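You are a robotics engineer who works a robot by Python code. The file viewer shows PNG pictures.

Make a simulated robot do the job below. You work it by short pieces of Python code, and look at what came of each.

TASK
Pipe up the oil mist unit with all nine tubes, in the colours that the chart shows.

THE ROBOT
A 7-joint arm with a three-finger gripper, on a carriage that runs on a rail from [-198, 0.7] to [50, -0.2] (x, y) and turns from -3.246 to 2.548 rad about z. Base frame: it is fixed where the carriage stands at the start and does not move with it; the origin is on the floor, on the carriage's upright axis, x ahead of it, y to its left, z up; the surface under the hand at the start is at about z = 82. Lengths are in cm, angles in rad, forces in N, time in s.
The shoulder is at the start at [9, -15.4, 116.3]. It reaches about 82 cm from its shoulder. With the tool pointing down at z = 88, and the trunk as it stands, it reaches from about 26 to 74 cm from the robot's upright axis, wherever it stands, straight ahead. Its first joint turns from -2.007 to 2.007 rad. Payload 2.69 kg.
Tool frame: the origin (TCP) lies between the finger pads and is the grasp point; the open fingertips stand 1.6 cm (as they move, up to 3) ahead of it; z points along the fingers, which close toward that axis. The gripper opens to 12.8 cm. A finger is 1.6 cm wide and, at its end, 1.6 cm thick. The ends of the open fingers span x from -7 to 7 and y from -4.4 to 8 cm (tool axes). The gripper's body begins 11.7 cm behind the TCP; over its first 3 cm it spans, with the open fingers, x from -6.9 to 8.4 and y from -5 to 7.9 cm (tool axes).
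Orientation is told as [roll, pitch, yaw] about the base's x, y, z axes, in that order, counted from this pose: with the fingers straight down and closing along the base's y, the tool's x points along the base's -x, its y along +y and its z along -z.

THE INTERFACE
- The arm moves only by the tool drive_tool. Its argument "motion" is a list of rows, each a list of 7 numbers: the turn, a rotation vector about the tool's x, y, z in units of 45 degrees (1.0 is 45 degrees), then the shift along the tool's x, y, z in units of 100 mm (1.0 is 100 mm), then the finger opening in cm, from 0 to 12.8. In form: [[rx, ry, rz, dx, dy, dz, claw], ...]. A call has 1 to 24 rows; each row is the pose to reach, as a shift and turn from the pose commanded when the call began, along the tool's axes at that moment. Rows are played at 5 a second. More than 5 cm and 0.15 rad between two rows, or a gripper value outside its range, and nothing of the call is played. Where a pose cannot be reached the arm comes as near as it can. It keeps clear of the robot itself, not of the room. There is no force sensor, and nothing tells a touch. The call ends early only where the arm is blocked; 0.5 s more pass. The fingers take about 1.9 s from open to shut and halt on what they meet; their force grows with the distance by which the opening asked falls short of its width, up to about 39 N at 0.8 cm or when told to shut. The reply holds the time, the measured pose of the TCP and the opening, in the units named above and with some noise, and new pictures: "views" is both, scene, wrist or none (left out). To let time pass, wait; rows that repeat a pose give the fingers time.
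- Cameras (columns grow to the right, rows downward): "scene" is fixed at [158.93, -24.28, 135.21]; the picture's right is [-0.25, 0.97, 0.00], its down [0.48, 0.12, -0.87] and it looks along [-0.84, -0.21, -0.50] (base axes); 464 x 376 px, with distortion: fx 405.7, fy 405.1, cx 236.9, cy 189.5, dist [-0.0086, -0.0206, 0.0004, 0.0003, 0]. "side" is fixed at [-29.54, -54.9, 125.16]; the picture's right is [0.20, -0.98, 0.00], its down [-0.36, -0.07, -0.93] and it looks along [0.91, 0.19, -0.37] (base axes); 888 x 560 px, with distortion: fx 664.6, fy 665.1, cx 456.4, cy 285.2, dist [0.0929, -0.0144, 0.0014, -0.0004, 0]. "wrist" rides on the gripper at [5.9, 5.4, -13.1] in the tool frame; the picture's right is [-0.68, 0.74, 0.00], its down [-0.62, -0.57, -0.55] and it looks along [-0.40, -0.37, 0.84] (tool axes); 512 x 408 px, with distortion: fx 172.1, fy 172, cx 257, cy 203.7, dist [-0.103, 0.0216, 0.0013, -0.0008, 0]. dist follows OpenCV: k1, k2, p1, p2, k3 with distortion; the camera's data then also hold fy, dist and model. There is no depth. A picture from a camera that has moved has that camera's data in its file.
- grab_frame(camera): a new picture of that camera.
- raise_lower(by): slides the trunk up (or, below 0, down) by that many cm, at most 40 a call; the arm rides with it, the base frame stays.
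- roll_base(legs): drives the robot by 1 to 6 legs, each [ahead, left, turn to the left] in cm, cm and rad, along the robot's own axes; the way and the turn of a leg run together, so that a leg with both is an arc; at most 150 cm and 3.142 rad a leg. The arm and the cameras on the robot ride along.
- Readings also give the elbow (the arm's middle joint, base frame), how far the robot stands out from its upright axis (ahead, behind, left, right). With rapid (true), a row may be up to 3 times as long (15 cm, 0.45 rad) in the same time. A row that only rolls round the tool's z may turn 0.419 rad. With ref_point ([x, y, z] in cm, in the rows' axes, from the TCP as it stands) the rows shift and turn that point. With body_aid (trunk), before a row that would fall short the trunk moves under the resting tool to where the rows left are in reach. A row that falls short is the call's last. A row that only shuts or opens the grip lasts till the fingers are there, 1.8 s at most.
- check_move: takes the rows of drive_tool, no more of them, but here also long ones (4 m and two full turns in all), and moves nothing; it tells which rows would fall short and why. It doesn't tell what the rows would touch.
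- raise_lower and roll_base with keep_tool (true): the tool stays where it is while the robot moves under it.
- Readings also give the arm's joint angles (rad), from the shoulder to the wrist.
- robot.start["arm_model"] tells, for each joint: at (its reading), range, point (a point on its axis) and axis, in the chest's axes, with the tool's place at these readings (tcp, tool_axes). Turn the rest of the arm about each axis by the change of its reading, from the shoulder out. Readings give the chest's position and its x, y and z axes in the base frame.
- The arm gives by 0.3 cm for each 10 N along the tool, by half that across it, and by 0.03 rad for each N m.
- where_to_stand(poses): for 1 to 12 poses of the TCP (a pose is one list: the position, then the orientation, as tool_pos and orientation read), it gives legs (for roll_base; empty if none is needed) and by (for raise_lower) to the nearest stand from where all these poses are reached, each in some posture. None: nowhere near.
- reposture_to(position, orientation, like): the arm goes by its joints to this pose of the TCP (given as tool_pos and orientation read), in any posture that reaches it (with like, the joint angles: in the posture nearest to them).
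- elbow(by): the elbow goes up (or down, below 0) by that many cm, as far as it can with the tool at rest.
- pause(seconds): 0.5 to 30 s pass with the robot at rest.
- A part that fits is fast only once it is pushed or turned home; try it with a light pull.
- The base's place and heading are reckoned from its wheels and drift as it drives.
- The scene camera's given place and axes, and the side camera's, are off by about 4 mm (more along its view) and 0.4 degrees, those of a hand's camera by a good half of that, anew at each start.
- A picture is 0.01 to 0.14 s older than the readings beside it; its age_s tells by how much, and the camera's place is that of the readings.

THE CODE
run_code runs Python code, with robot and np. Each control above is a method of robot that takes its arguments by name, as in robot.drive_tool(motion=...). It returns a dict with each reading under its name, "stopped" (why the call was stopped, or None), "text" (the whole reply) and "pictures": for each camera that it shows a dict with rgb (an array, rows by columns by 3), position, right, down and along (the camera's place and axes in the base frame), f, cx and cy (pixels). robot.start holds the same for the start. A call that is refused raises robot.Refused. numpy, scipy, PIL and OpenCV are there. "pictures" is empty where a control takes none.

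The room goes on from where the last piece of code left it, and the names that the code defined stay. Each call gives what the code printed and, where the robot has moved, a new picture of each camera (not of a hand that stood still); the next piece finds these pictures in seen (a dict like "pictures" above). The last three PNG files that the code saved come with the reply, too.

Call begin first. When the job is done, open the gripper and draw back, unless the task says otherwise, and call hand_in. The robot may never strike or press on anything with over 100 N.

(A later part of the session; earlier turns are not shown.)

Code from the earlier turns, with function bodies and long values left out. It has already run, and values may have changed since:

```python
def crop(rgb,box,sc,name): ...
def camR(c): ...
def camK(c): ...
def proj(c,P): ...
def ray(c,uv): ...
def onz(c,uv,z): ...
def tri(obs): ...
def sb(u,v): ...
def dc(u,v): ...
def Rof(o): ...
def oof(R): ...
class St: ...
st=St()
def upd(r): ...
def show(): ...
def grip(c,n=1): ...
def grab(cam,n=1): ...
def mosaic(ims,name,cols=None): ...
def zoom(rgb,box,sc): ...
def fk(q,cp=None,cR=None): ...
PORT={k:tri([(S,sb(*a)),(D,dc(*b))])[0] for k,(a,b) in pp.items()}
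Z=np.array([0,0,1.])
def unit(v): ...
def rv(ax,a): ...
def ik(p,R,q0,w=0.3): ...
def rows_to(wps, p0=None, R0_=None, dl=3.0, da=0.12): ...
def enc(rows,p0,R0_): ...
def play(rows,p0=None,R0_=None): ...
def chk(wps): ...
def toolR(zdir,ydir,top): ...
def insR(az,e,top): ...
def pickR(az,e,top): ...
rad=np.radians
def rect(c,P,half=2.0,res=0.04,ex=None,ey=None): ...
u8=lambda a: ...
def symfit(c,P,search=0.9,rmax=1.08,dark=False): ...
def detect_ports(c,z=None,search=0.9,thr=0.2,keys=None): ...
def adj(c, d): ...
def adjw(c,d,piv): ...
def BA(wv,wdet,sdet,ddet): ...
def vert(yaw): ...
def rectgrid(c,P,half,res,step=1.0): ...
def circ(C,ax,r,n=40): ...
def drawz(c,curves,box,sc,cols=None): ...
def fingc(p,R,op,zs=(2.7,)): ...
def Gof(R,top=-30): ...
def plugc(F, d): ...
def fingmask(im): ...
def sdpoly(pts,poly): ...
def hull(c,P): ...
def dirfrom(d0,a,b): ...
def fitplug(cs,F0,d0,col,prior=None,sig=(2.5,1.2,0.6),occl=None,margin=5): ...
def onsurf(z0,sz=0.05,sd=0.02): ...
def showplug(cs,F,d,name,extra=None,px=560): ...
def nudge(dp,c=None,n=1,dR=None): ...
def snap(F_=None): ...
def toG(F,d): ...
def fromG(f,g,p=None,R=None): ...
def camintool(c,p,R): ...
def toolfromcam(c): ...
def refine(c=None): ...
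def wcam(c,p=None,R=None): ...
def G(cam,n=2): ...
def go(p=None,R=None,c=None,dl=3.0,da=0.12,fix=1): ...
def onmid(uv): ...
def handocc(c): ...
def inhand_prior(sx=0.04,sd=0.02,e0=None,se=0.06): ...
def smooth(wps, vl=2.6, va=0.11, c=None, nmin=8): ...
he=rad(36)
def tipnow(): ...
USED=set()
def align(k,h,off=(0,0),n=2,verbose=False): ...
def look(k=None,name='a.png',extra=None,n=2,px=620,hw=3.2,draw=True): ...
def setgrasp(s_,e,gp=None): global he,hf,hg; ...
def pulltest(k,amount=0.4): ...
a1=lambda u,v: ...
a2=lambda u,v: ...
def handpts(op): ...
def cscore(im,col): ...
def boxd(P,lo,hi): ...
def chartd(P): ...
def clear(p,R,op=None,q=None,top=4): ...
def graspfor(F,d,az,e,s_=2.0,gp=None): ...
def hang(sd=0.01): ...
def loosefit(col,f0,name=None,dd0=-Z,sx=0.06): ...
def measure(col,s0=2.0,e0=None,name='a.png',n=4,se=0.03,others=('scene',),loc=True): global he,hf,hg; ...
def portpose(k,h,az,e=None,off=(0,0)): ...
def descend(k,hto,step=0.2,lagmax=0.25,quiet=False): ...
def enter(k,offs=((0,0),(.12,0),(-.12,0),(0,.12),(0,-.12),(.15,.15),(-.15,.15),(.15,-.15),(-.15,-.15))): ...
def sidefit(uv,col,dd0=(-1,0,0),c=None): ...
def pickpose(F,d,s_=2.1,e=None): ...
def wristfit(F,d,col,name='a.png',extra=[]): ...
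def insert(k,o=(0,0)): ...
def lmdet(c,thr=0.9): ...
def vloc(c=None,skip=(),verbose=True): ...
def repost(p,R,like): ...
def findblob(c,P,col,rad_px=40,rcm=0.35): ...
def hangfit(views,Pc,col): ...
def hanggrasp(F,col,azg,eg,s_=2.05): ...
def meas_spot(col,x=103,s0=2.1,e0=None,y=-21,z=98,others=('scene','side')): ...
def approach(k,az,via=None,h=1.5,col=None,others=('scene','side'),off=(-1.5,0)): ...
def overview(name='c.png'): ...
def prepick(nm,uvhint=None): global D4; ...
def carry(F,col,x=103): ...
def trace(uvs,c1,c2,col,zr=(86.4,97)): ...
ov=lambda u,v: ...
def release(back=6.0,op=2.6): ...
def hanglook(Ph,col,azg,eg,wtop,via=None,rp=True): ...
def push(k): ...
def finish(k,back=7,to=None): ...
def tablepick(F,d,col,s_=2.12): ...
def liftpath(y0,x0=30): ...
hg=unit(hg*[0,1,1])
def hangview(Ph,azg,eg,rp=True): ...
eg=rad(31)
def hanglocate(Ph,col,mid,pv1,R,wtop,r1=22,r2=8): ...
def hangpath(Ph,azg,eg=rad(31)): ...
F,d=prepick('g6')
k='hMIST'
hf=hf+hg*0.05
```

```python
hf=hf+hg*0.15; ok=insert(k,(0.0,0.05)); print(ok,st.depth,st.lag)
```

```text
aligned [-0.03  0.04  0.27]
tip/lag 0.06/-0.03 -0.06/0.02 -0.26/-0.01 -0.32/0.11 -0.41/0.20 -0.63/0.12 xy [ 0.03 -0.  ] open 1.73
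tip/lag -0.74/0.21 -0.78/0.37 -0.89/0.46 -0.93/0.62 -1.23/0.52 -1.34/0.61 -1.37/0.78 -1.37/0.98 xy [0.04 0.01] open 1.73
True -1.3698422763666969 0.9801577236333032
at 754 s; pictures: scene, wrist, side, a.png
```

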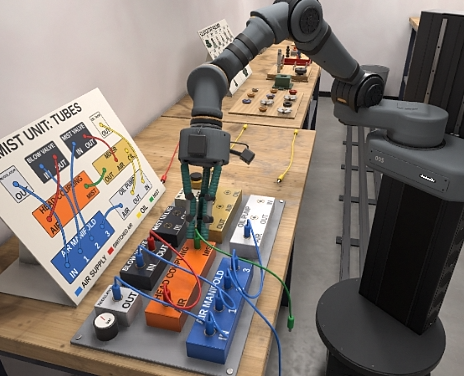

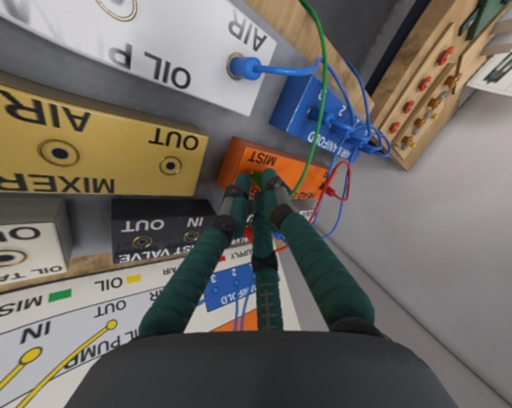

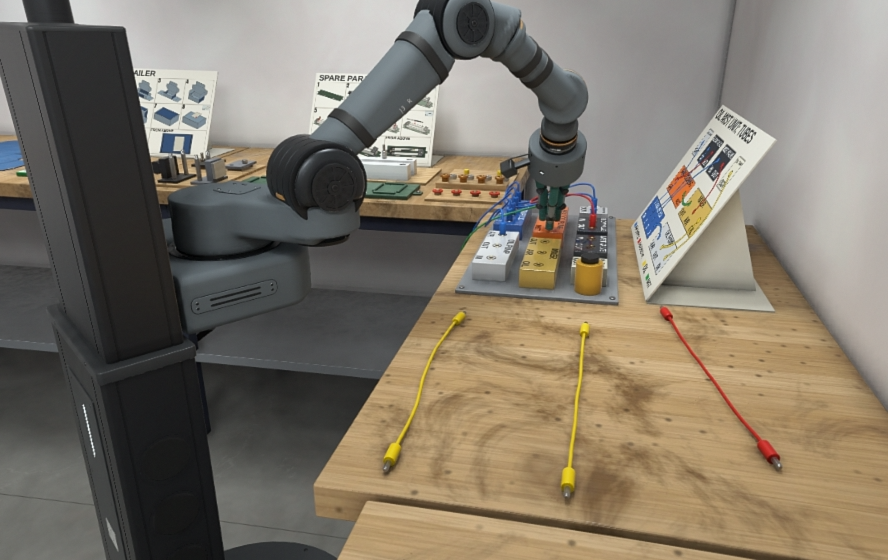

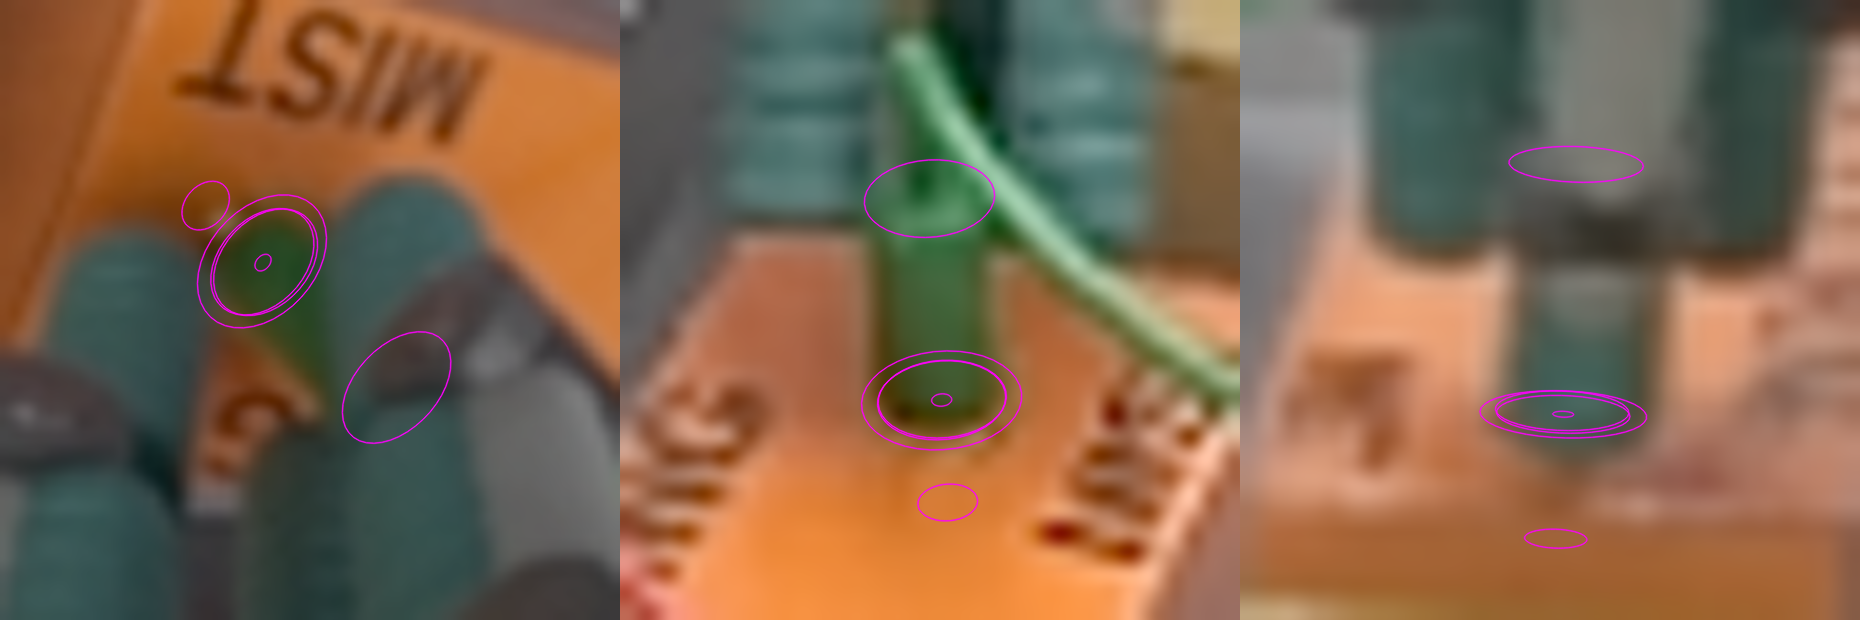

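```python
sc,wtop=finish(k,to=[91,-36,104])
```

```text
pull: pushed -1.37 eased -1.38 pulled -1.37 (cmd -0.97)
at 763 s; pictures: scene, wrist, side, b.png, c.png
```

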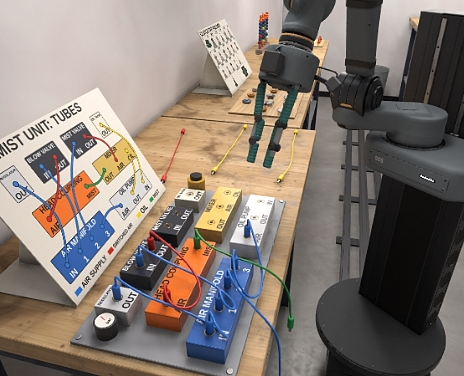

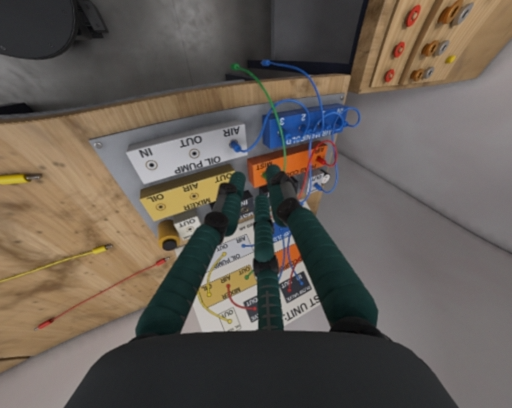

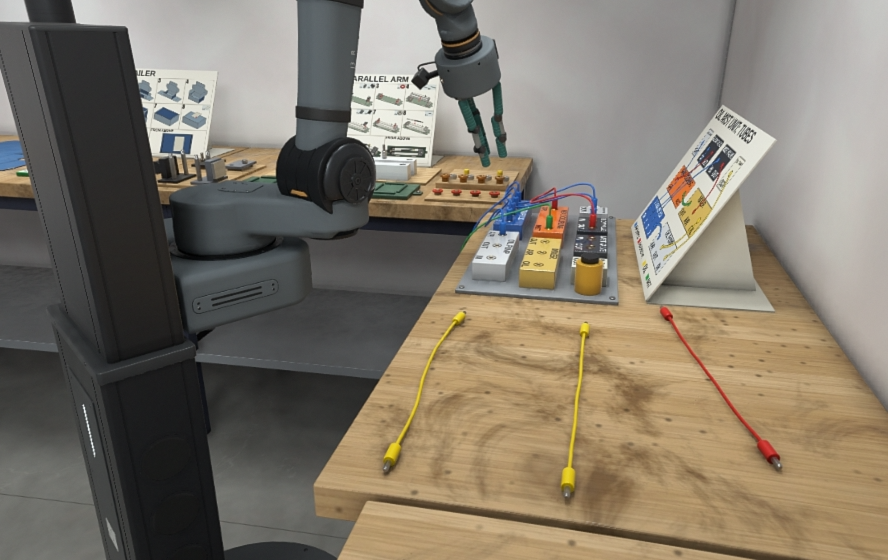

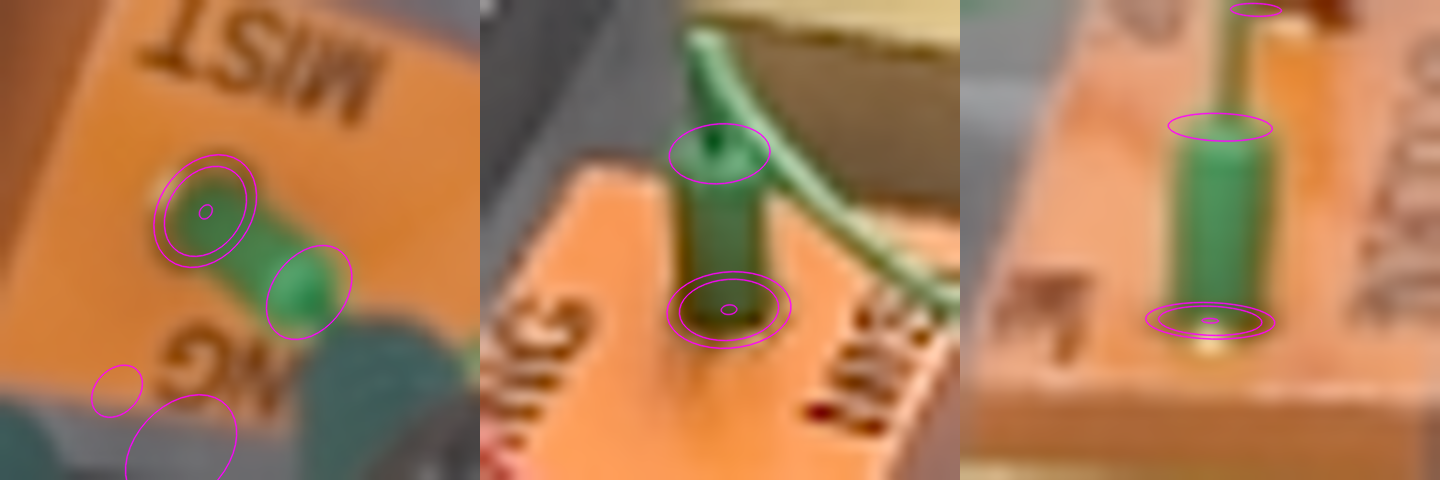

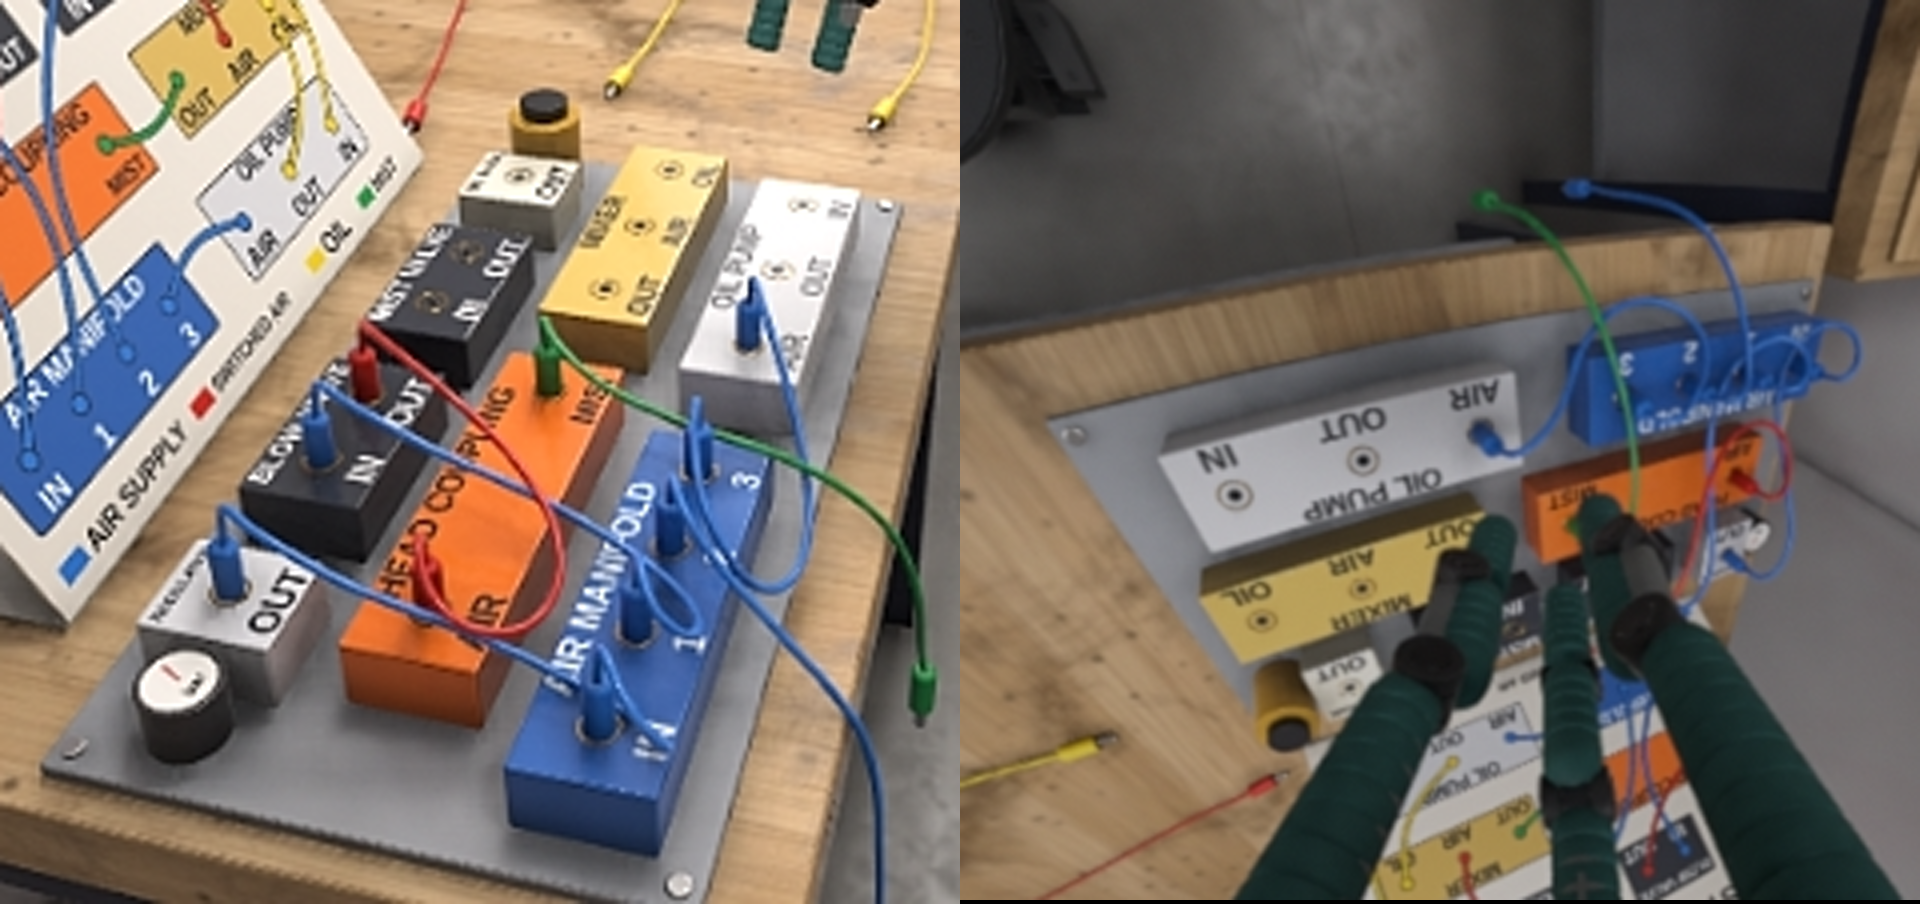

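```python
Ph,res=tri([(sc,(290.6,322)),(wtop,(235.5,67))]); print(Ph,res)
azg=-1.2; mid,pv1,pg_,Rg_=hangview(Ph,azg,eg)
F=hanglocate(Ph,'g',mid,pv1,Rg_,wtop)
```

```text
[101.237 -27.837  71.728] [array([-0.3, -0.1]), array([-0. , -0.4])]
t 768.6 p [ 98.019 -17.92  105.834] o [0.197, -0.327, -1.257] open 2.6 q [-0.515  0.091 -0.218  2.039 -0.513  1.157  0.745] elbow [67.2, -5.65, 134.04] base [50.03, -0.06, -0.665] chest [49.84, -0.19, 105.41]
every row is in reach [(8.8, 'bench', 'fing'), (9.5, 'frame', 'fing'), (15.4, 'blocks', 'fing'), (18.1, 'pAIR', 'body')] [(2.4, 'bench', 'fing'), (3.2, 'frame', 'fing'), (9.0, 'blocks', 'fing'), (12.6, 'pAIR', 'body')]
t 776.0 p [ 95.065 -19.591  72.249] o [0.301, -0.463, -1.799] open 3.4 q [ 1.03  -2.044  1.08   1.651 -1.21   0.766  2.768] elbow [78.09, -10.45, 116.17] base [50.03, -0.06, -0.665] chest [49.78, -0.17, 105.65]
[[329.022 171.586]] [330.387 173.265] 0.7375063898154364 [234.961  66.412] 0.9216245588357591 [101.094 -27.777  72.023] [array([-0.5,  0.3]), array([ 0.3, -0. ])]
hang fit [101.157 -27.802  70.555] 0.06
at 777 s; pictures: scene, wrist, side, a.png
```

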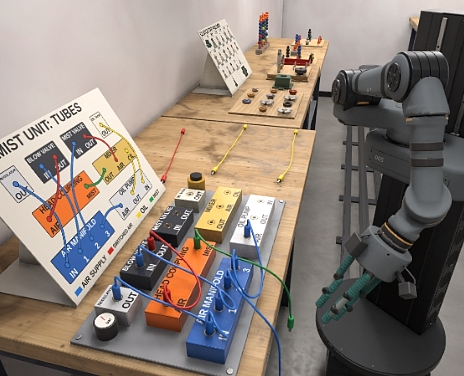

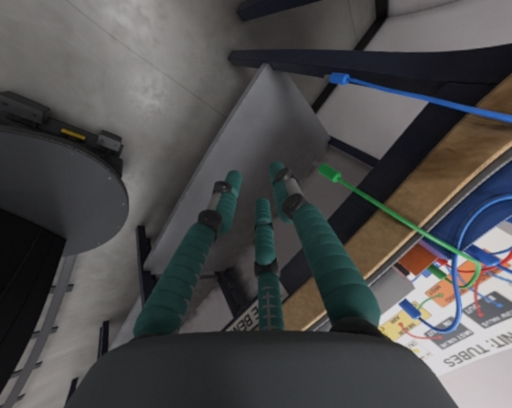

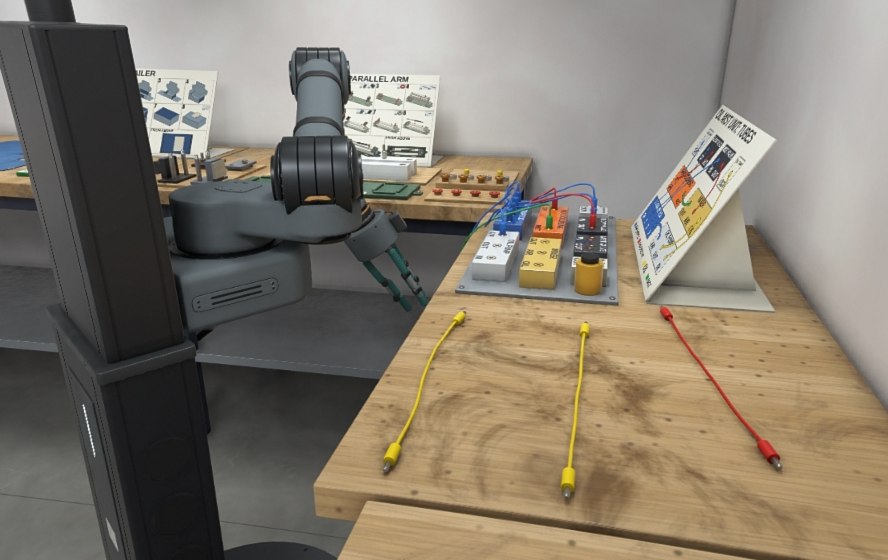

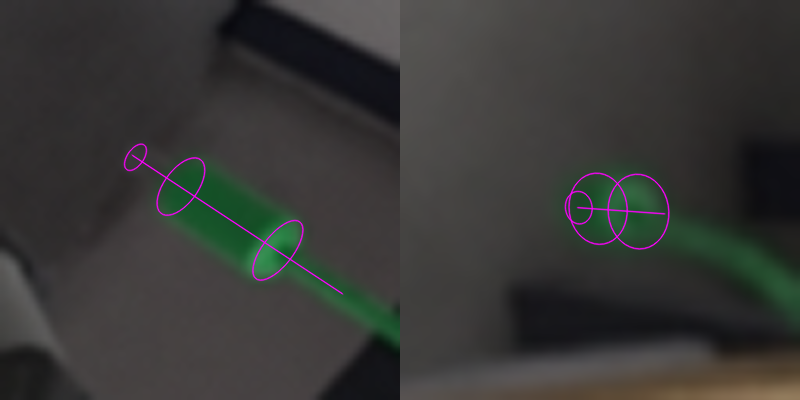

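```python
ok=hanggrasp(F,'g',azg,eg); print(ok); show()
```

```text
every row is in reach [(2.1, 'bench', 'fing'), (2.9, 'frame', 'fing'), (8.7, 'blocks', 'fing'), (12.5, 'pAIR', 'body')]
open [-0.009  0.007  0.005] 0.06
loose [-0.003  0.116  4.193] [-0.002  0.514  0.858] 0.08
open 1.65
True
t 788.6 p [100.38 -25.84  74.17] o [0.292, -0.467, -1.789] open 1.65 q [ 0.932 -1.773  1.068  1.539 -1.169  0.77   2.515] elbow [80.45, -15.12, 116.42] base [50.03, -0.06, -0.665] chest [49.78, -0.17, 105.65]
at 789 s; pictures: scene, wrist, side, b.png
```

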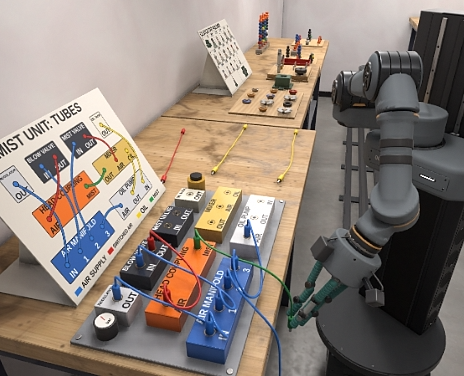

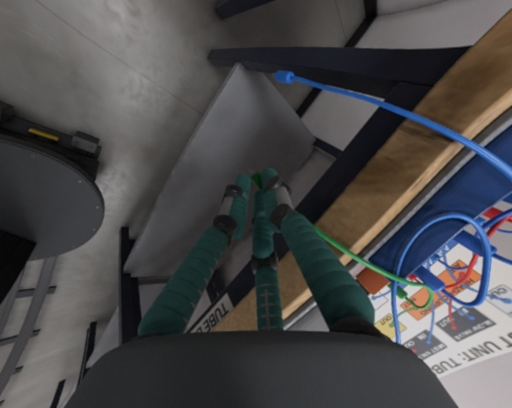

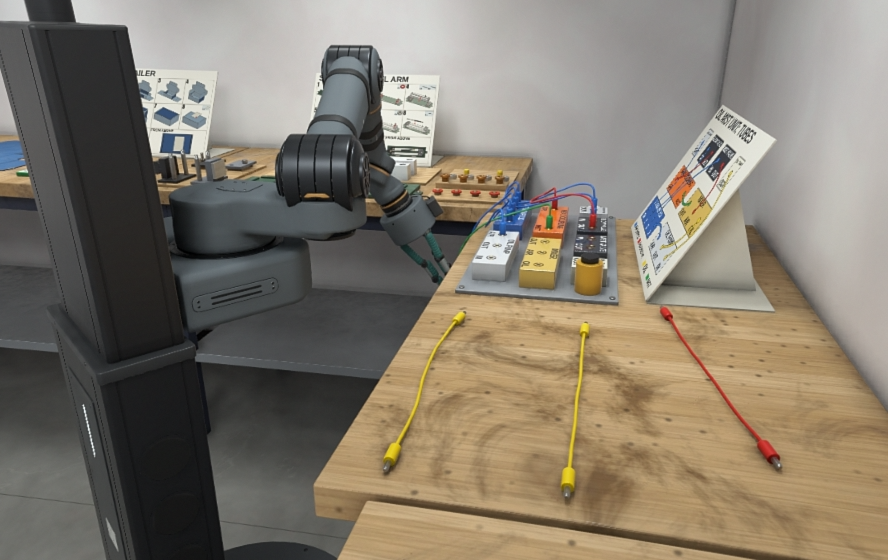

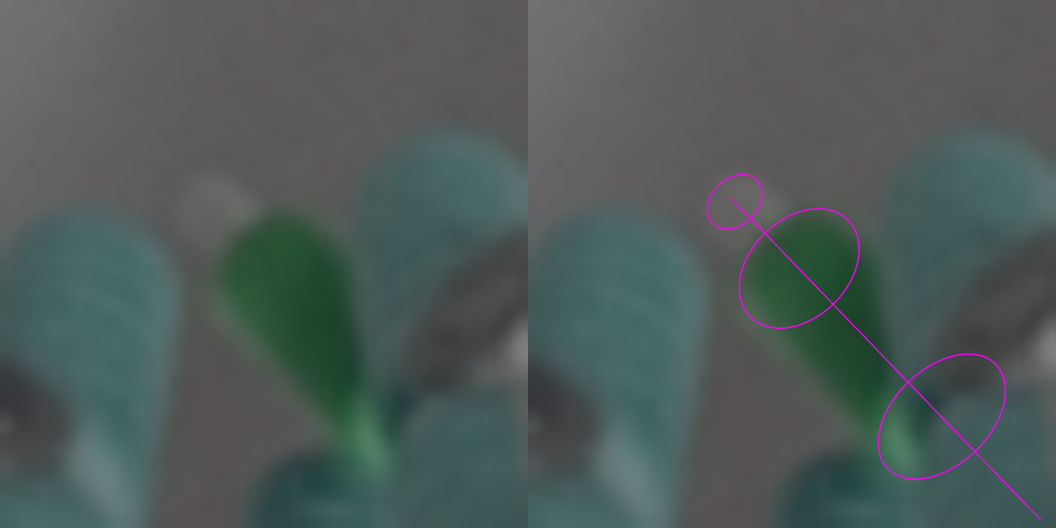

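```python
path=[([100,-23.8,82],st.R.copy()),([98,-24.5,95],insR(-0.9,he,-30))]
print(chk(path)); smooth(path); meas_spot('g',97,e0=eg,y=-25.5,z=97); show()
```

```text
every row is in reach
 vloc ['pIN', 'pOUT', 'vOUT'] 3 [ 0.1  -0.04  0.03] [-0.4 -0.7  1.8] rms 0.87
f [0.019 0.15  4.296] e 33.3 lat 0.7 tip x 0.03 n -2.04 s 4.96 pinch s 1.79 z 2.80 3rd clear 0.06 err 0.11 open 1.65
t 795.3 p [ 97.06  -25.429  97.056] o [0.294, -0.462, -1.088] open 1.65 q [ 0.974 -1.674  0.248  1.988 -0.724  0.572  1.363] elbow [63.56, -19.24, 132.56] base [50.03, -0.06, -0.665] chest [49.78, -0.17, 105.65]
at 795 s; pictures: scene, wrist, side, b.png
```

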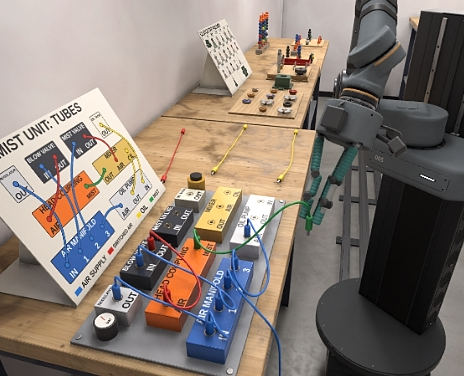

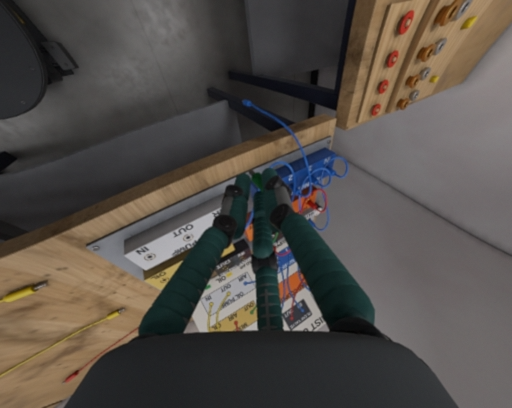

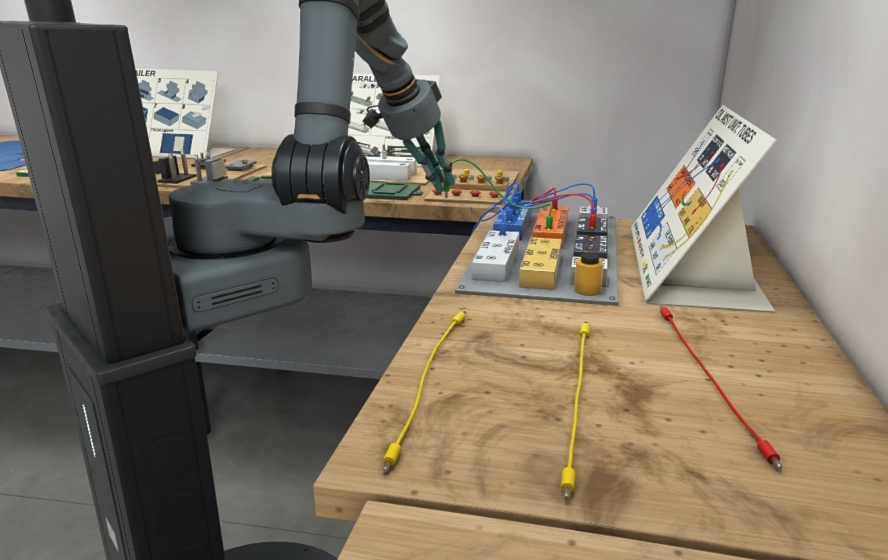

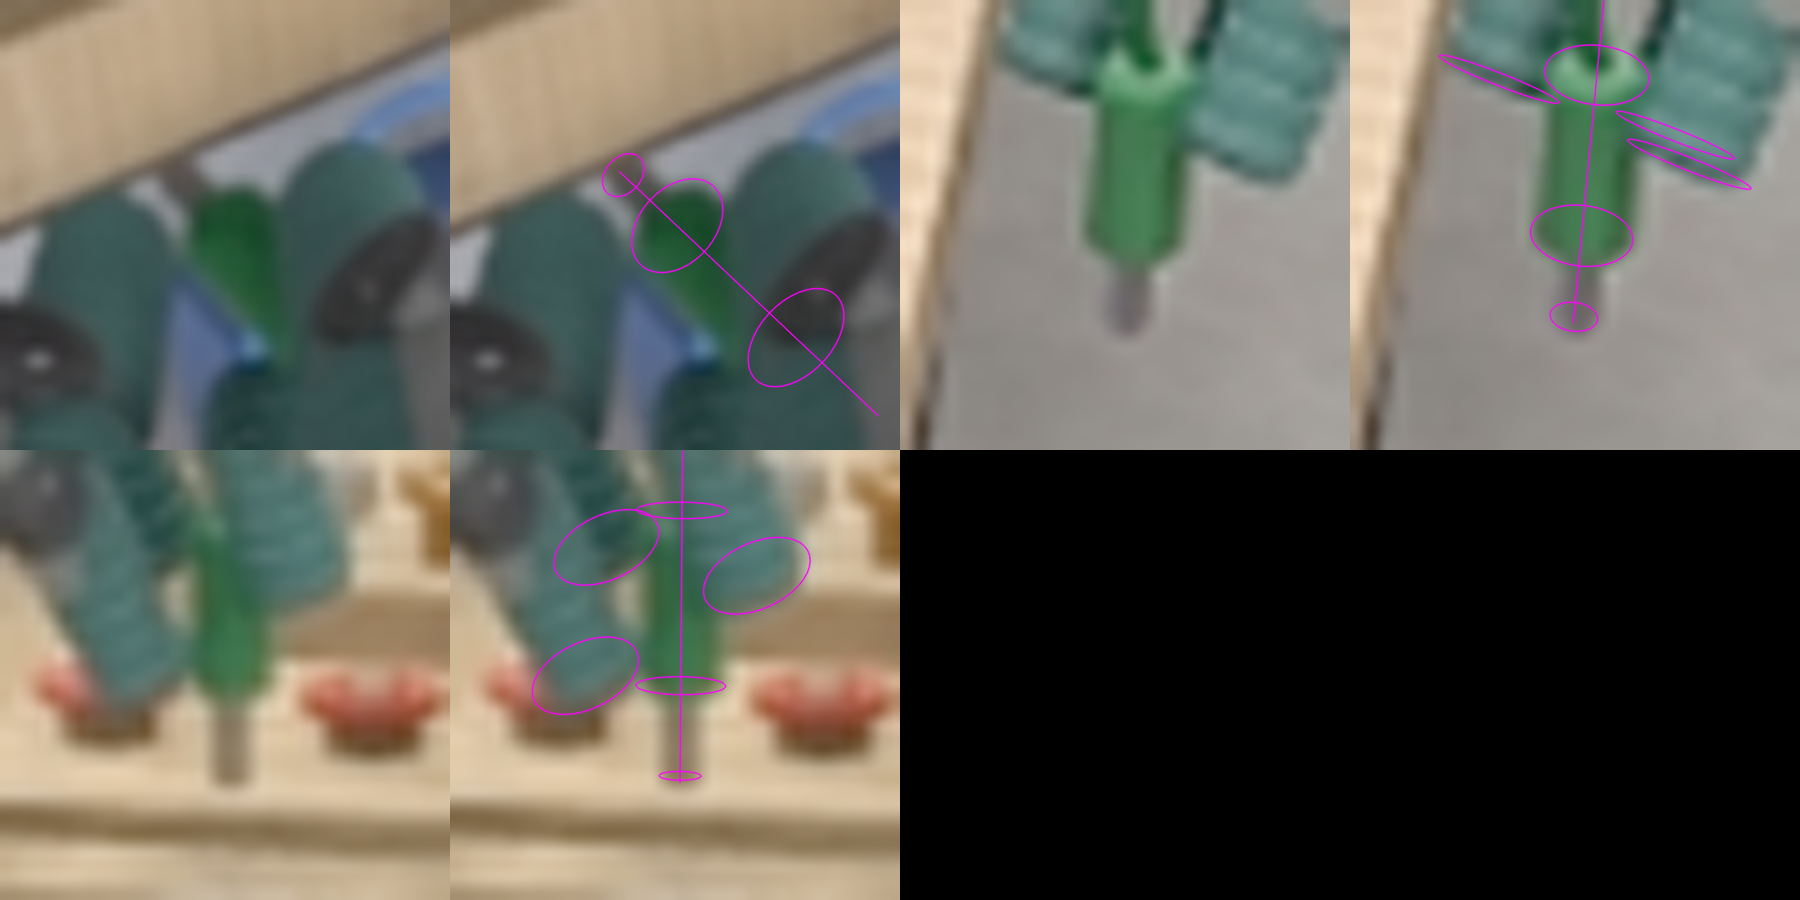

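```python
k='xOUT'; hf=hf+hg*0.05
approach(k,0.1,via=[([93,-32,102],insR(-0.3,he,-30)),([88,-41,101],insR(0.1,he,-30))],off=(-1,0.5))
```

```text
every row is in reach [(0.7, 'blocks', 'fing'), (4.8, 'bench', 'fing'), (7.3, 'pAIR', 'fing'), (7.7, 'tank', 'fing')]
t 800.2 p [ 89.218 -47.316  92.891] o [0.322, -0.493, -0.509] open 1.65 q [ 1.318 -1.114  0.604  1.6    0.52   0.853 -1.182] elbow [60.46, -32.99, 127.45] base [50.03, -0.06, -0.665] chest [49.78, -0.17, 105.65]
aligned [0.01 0.04 0.53]
at 801 s; pictures: scene, wrist, side, a.png
```

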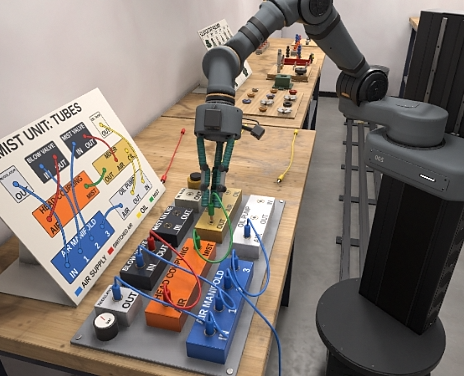

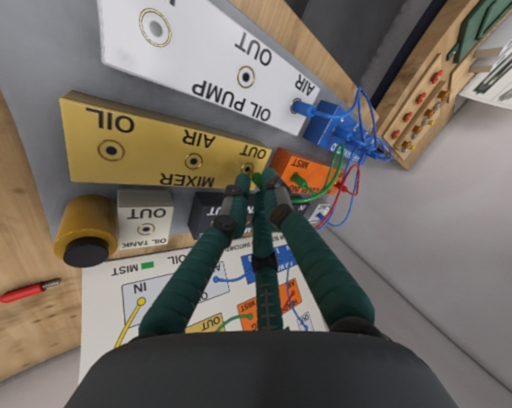

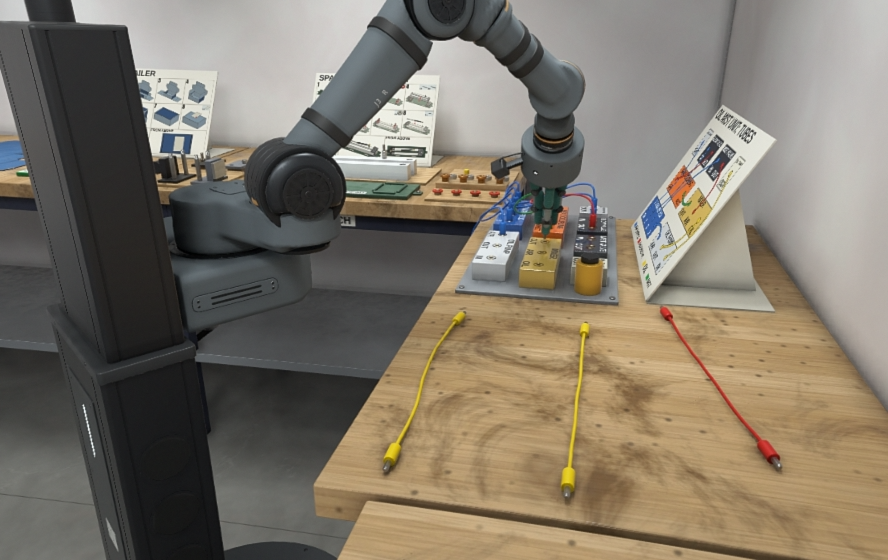

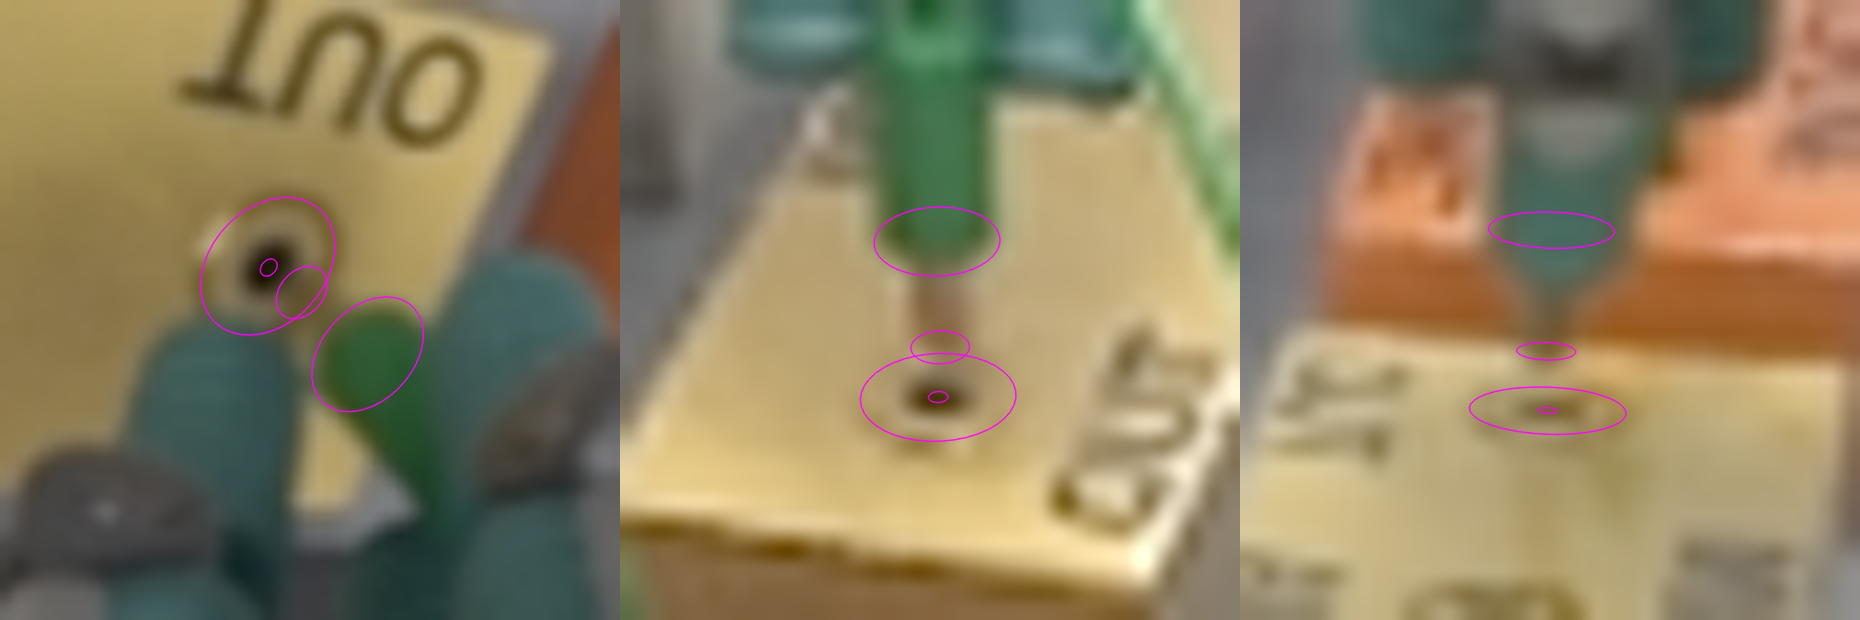

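```python
ok=insert(k,(0.0,0.0)); print(ok,st.depth,st.lag)
```

```text
aligned [-0.02 -0.05  0.26]
tip/lag 0.13/0.05 -0.08/0.01 -0.21/0.06 -0.38/0.06 -0.48/0.14 -0.54/0.21 xy [ 0.07 -0.03] open 1.65
tip/lag -0.78/0.17 -0.85/0.30 -0.94/0.41 -1.00/0.55 -1.08/0.67 -1.42/0.53 -1.47/0.68 -1.47/0.88 -1.47/1.08 xy [ 0.11 -0.03] open 1.65
True -1.4682948997708252 1.081705100229175
at 810 s; pictures: scene, wrist, side, a.png
```

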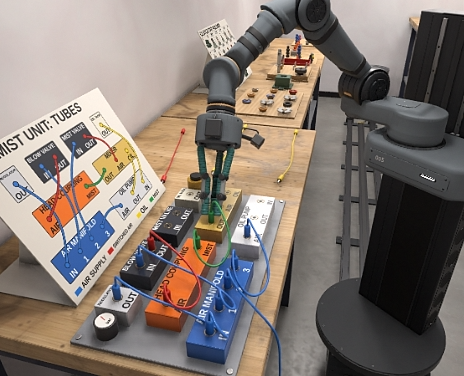

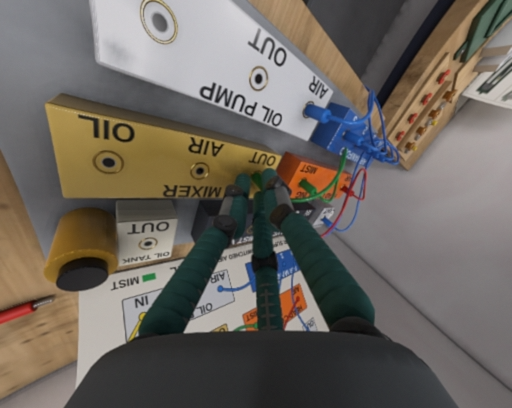

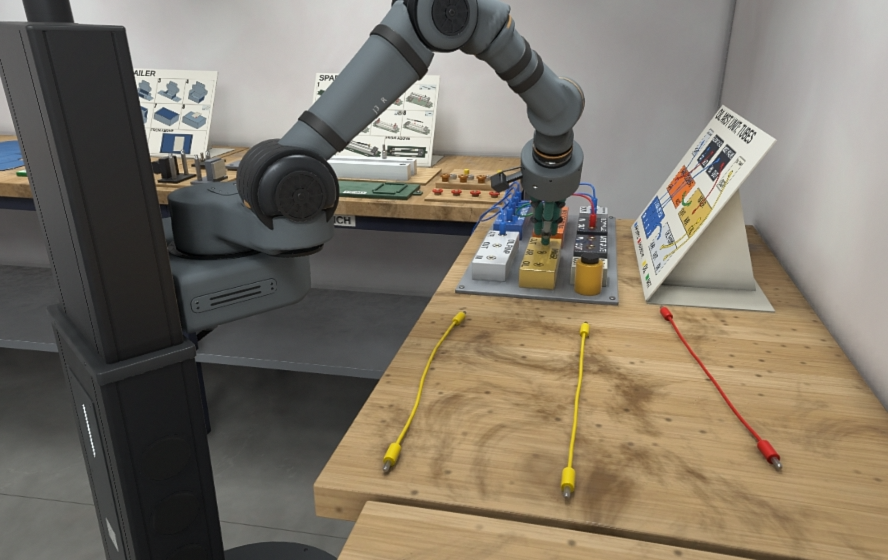

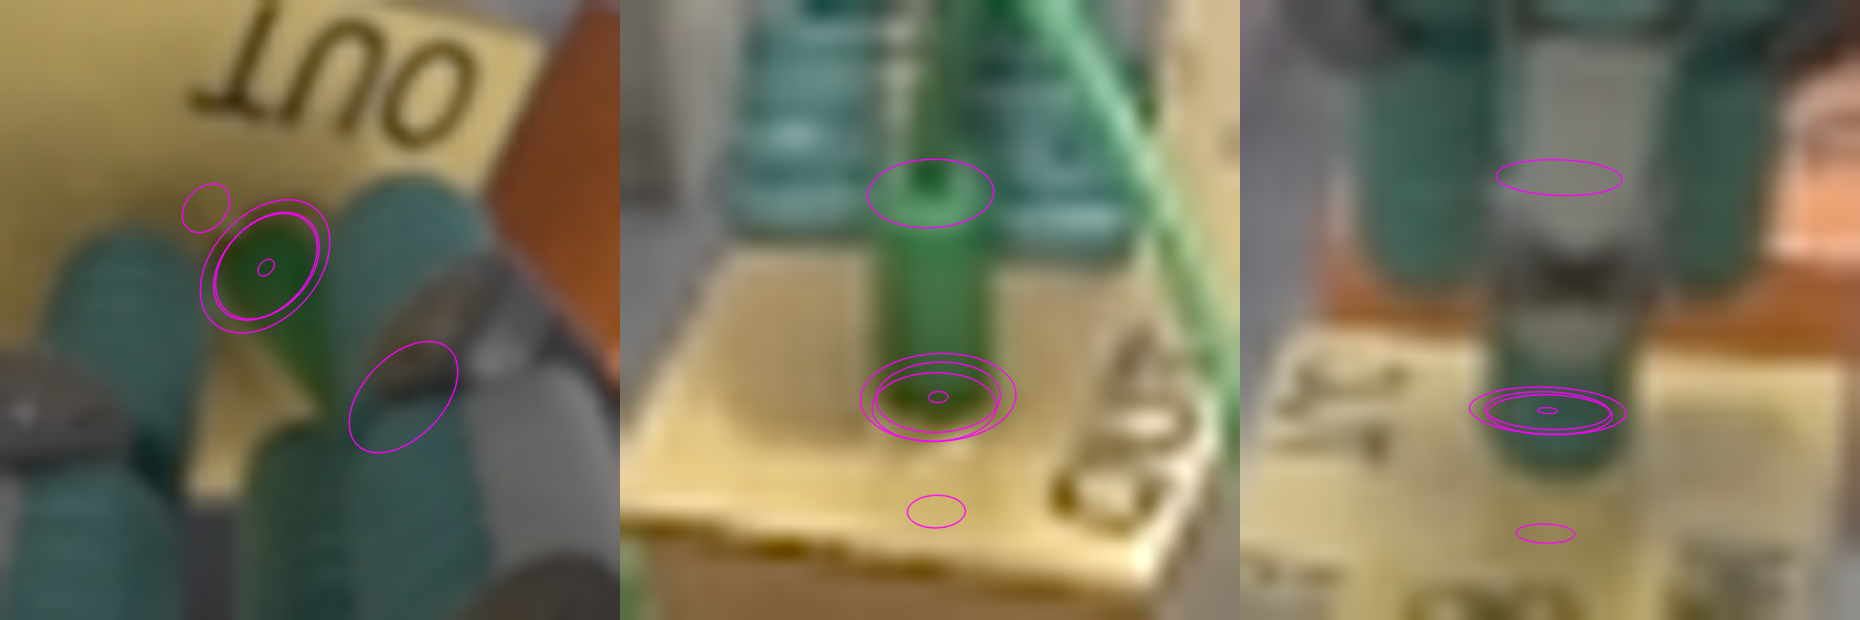

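```python
pulltest(k); release(7); USED.add(k)
look(k,n=3,extra=plugc(PORT[k],-Z)[:2],name='b.png',px=480)
smooth([([85,-45,104],insR(-0.2,rad(26),-30)),([96,-36,104],insR(-0.4,rad(26),-30))]); sc,wtop=overview()
```

```text
pull: pushed -1.47 eased -1.49 pulled -1.50 (cmd -1.07)
at 819 s; pictures: scene, wrist, side, b.png, c.png
```

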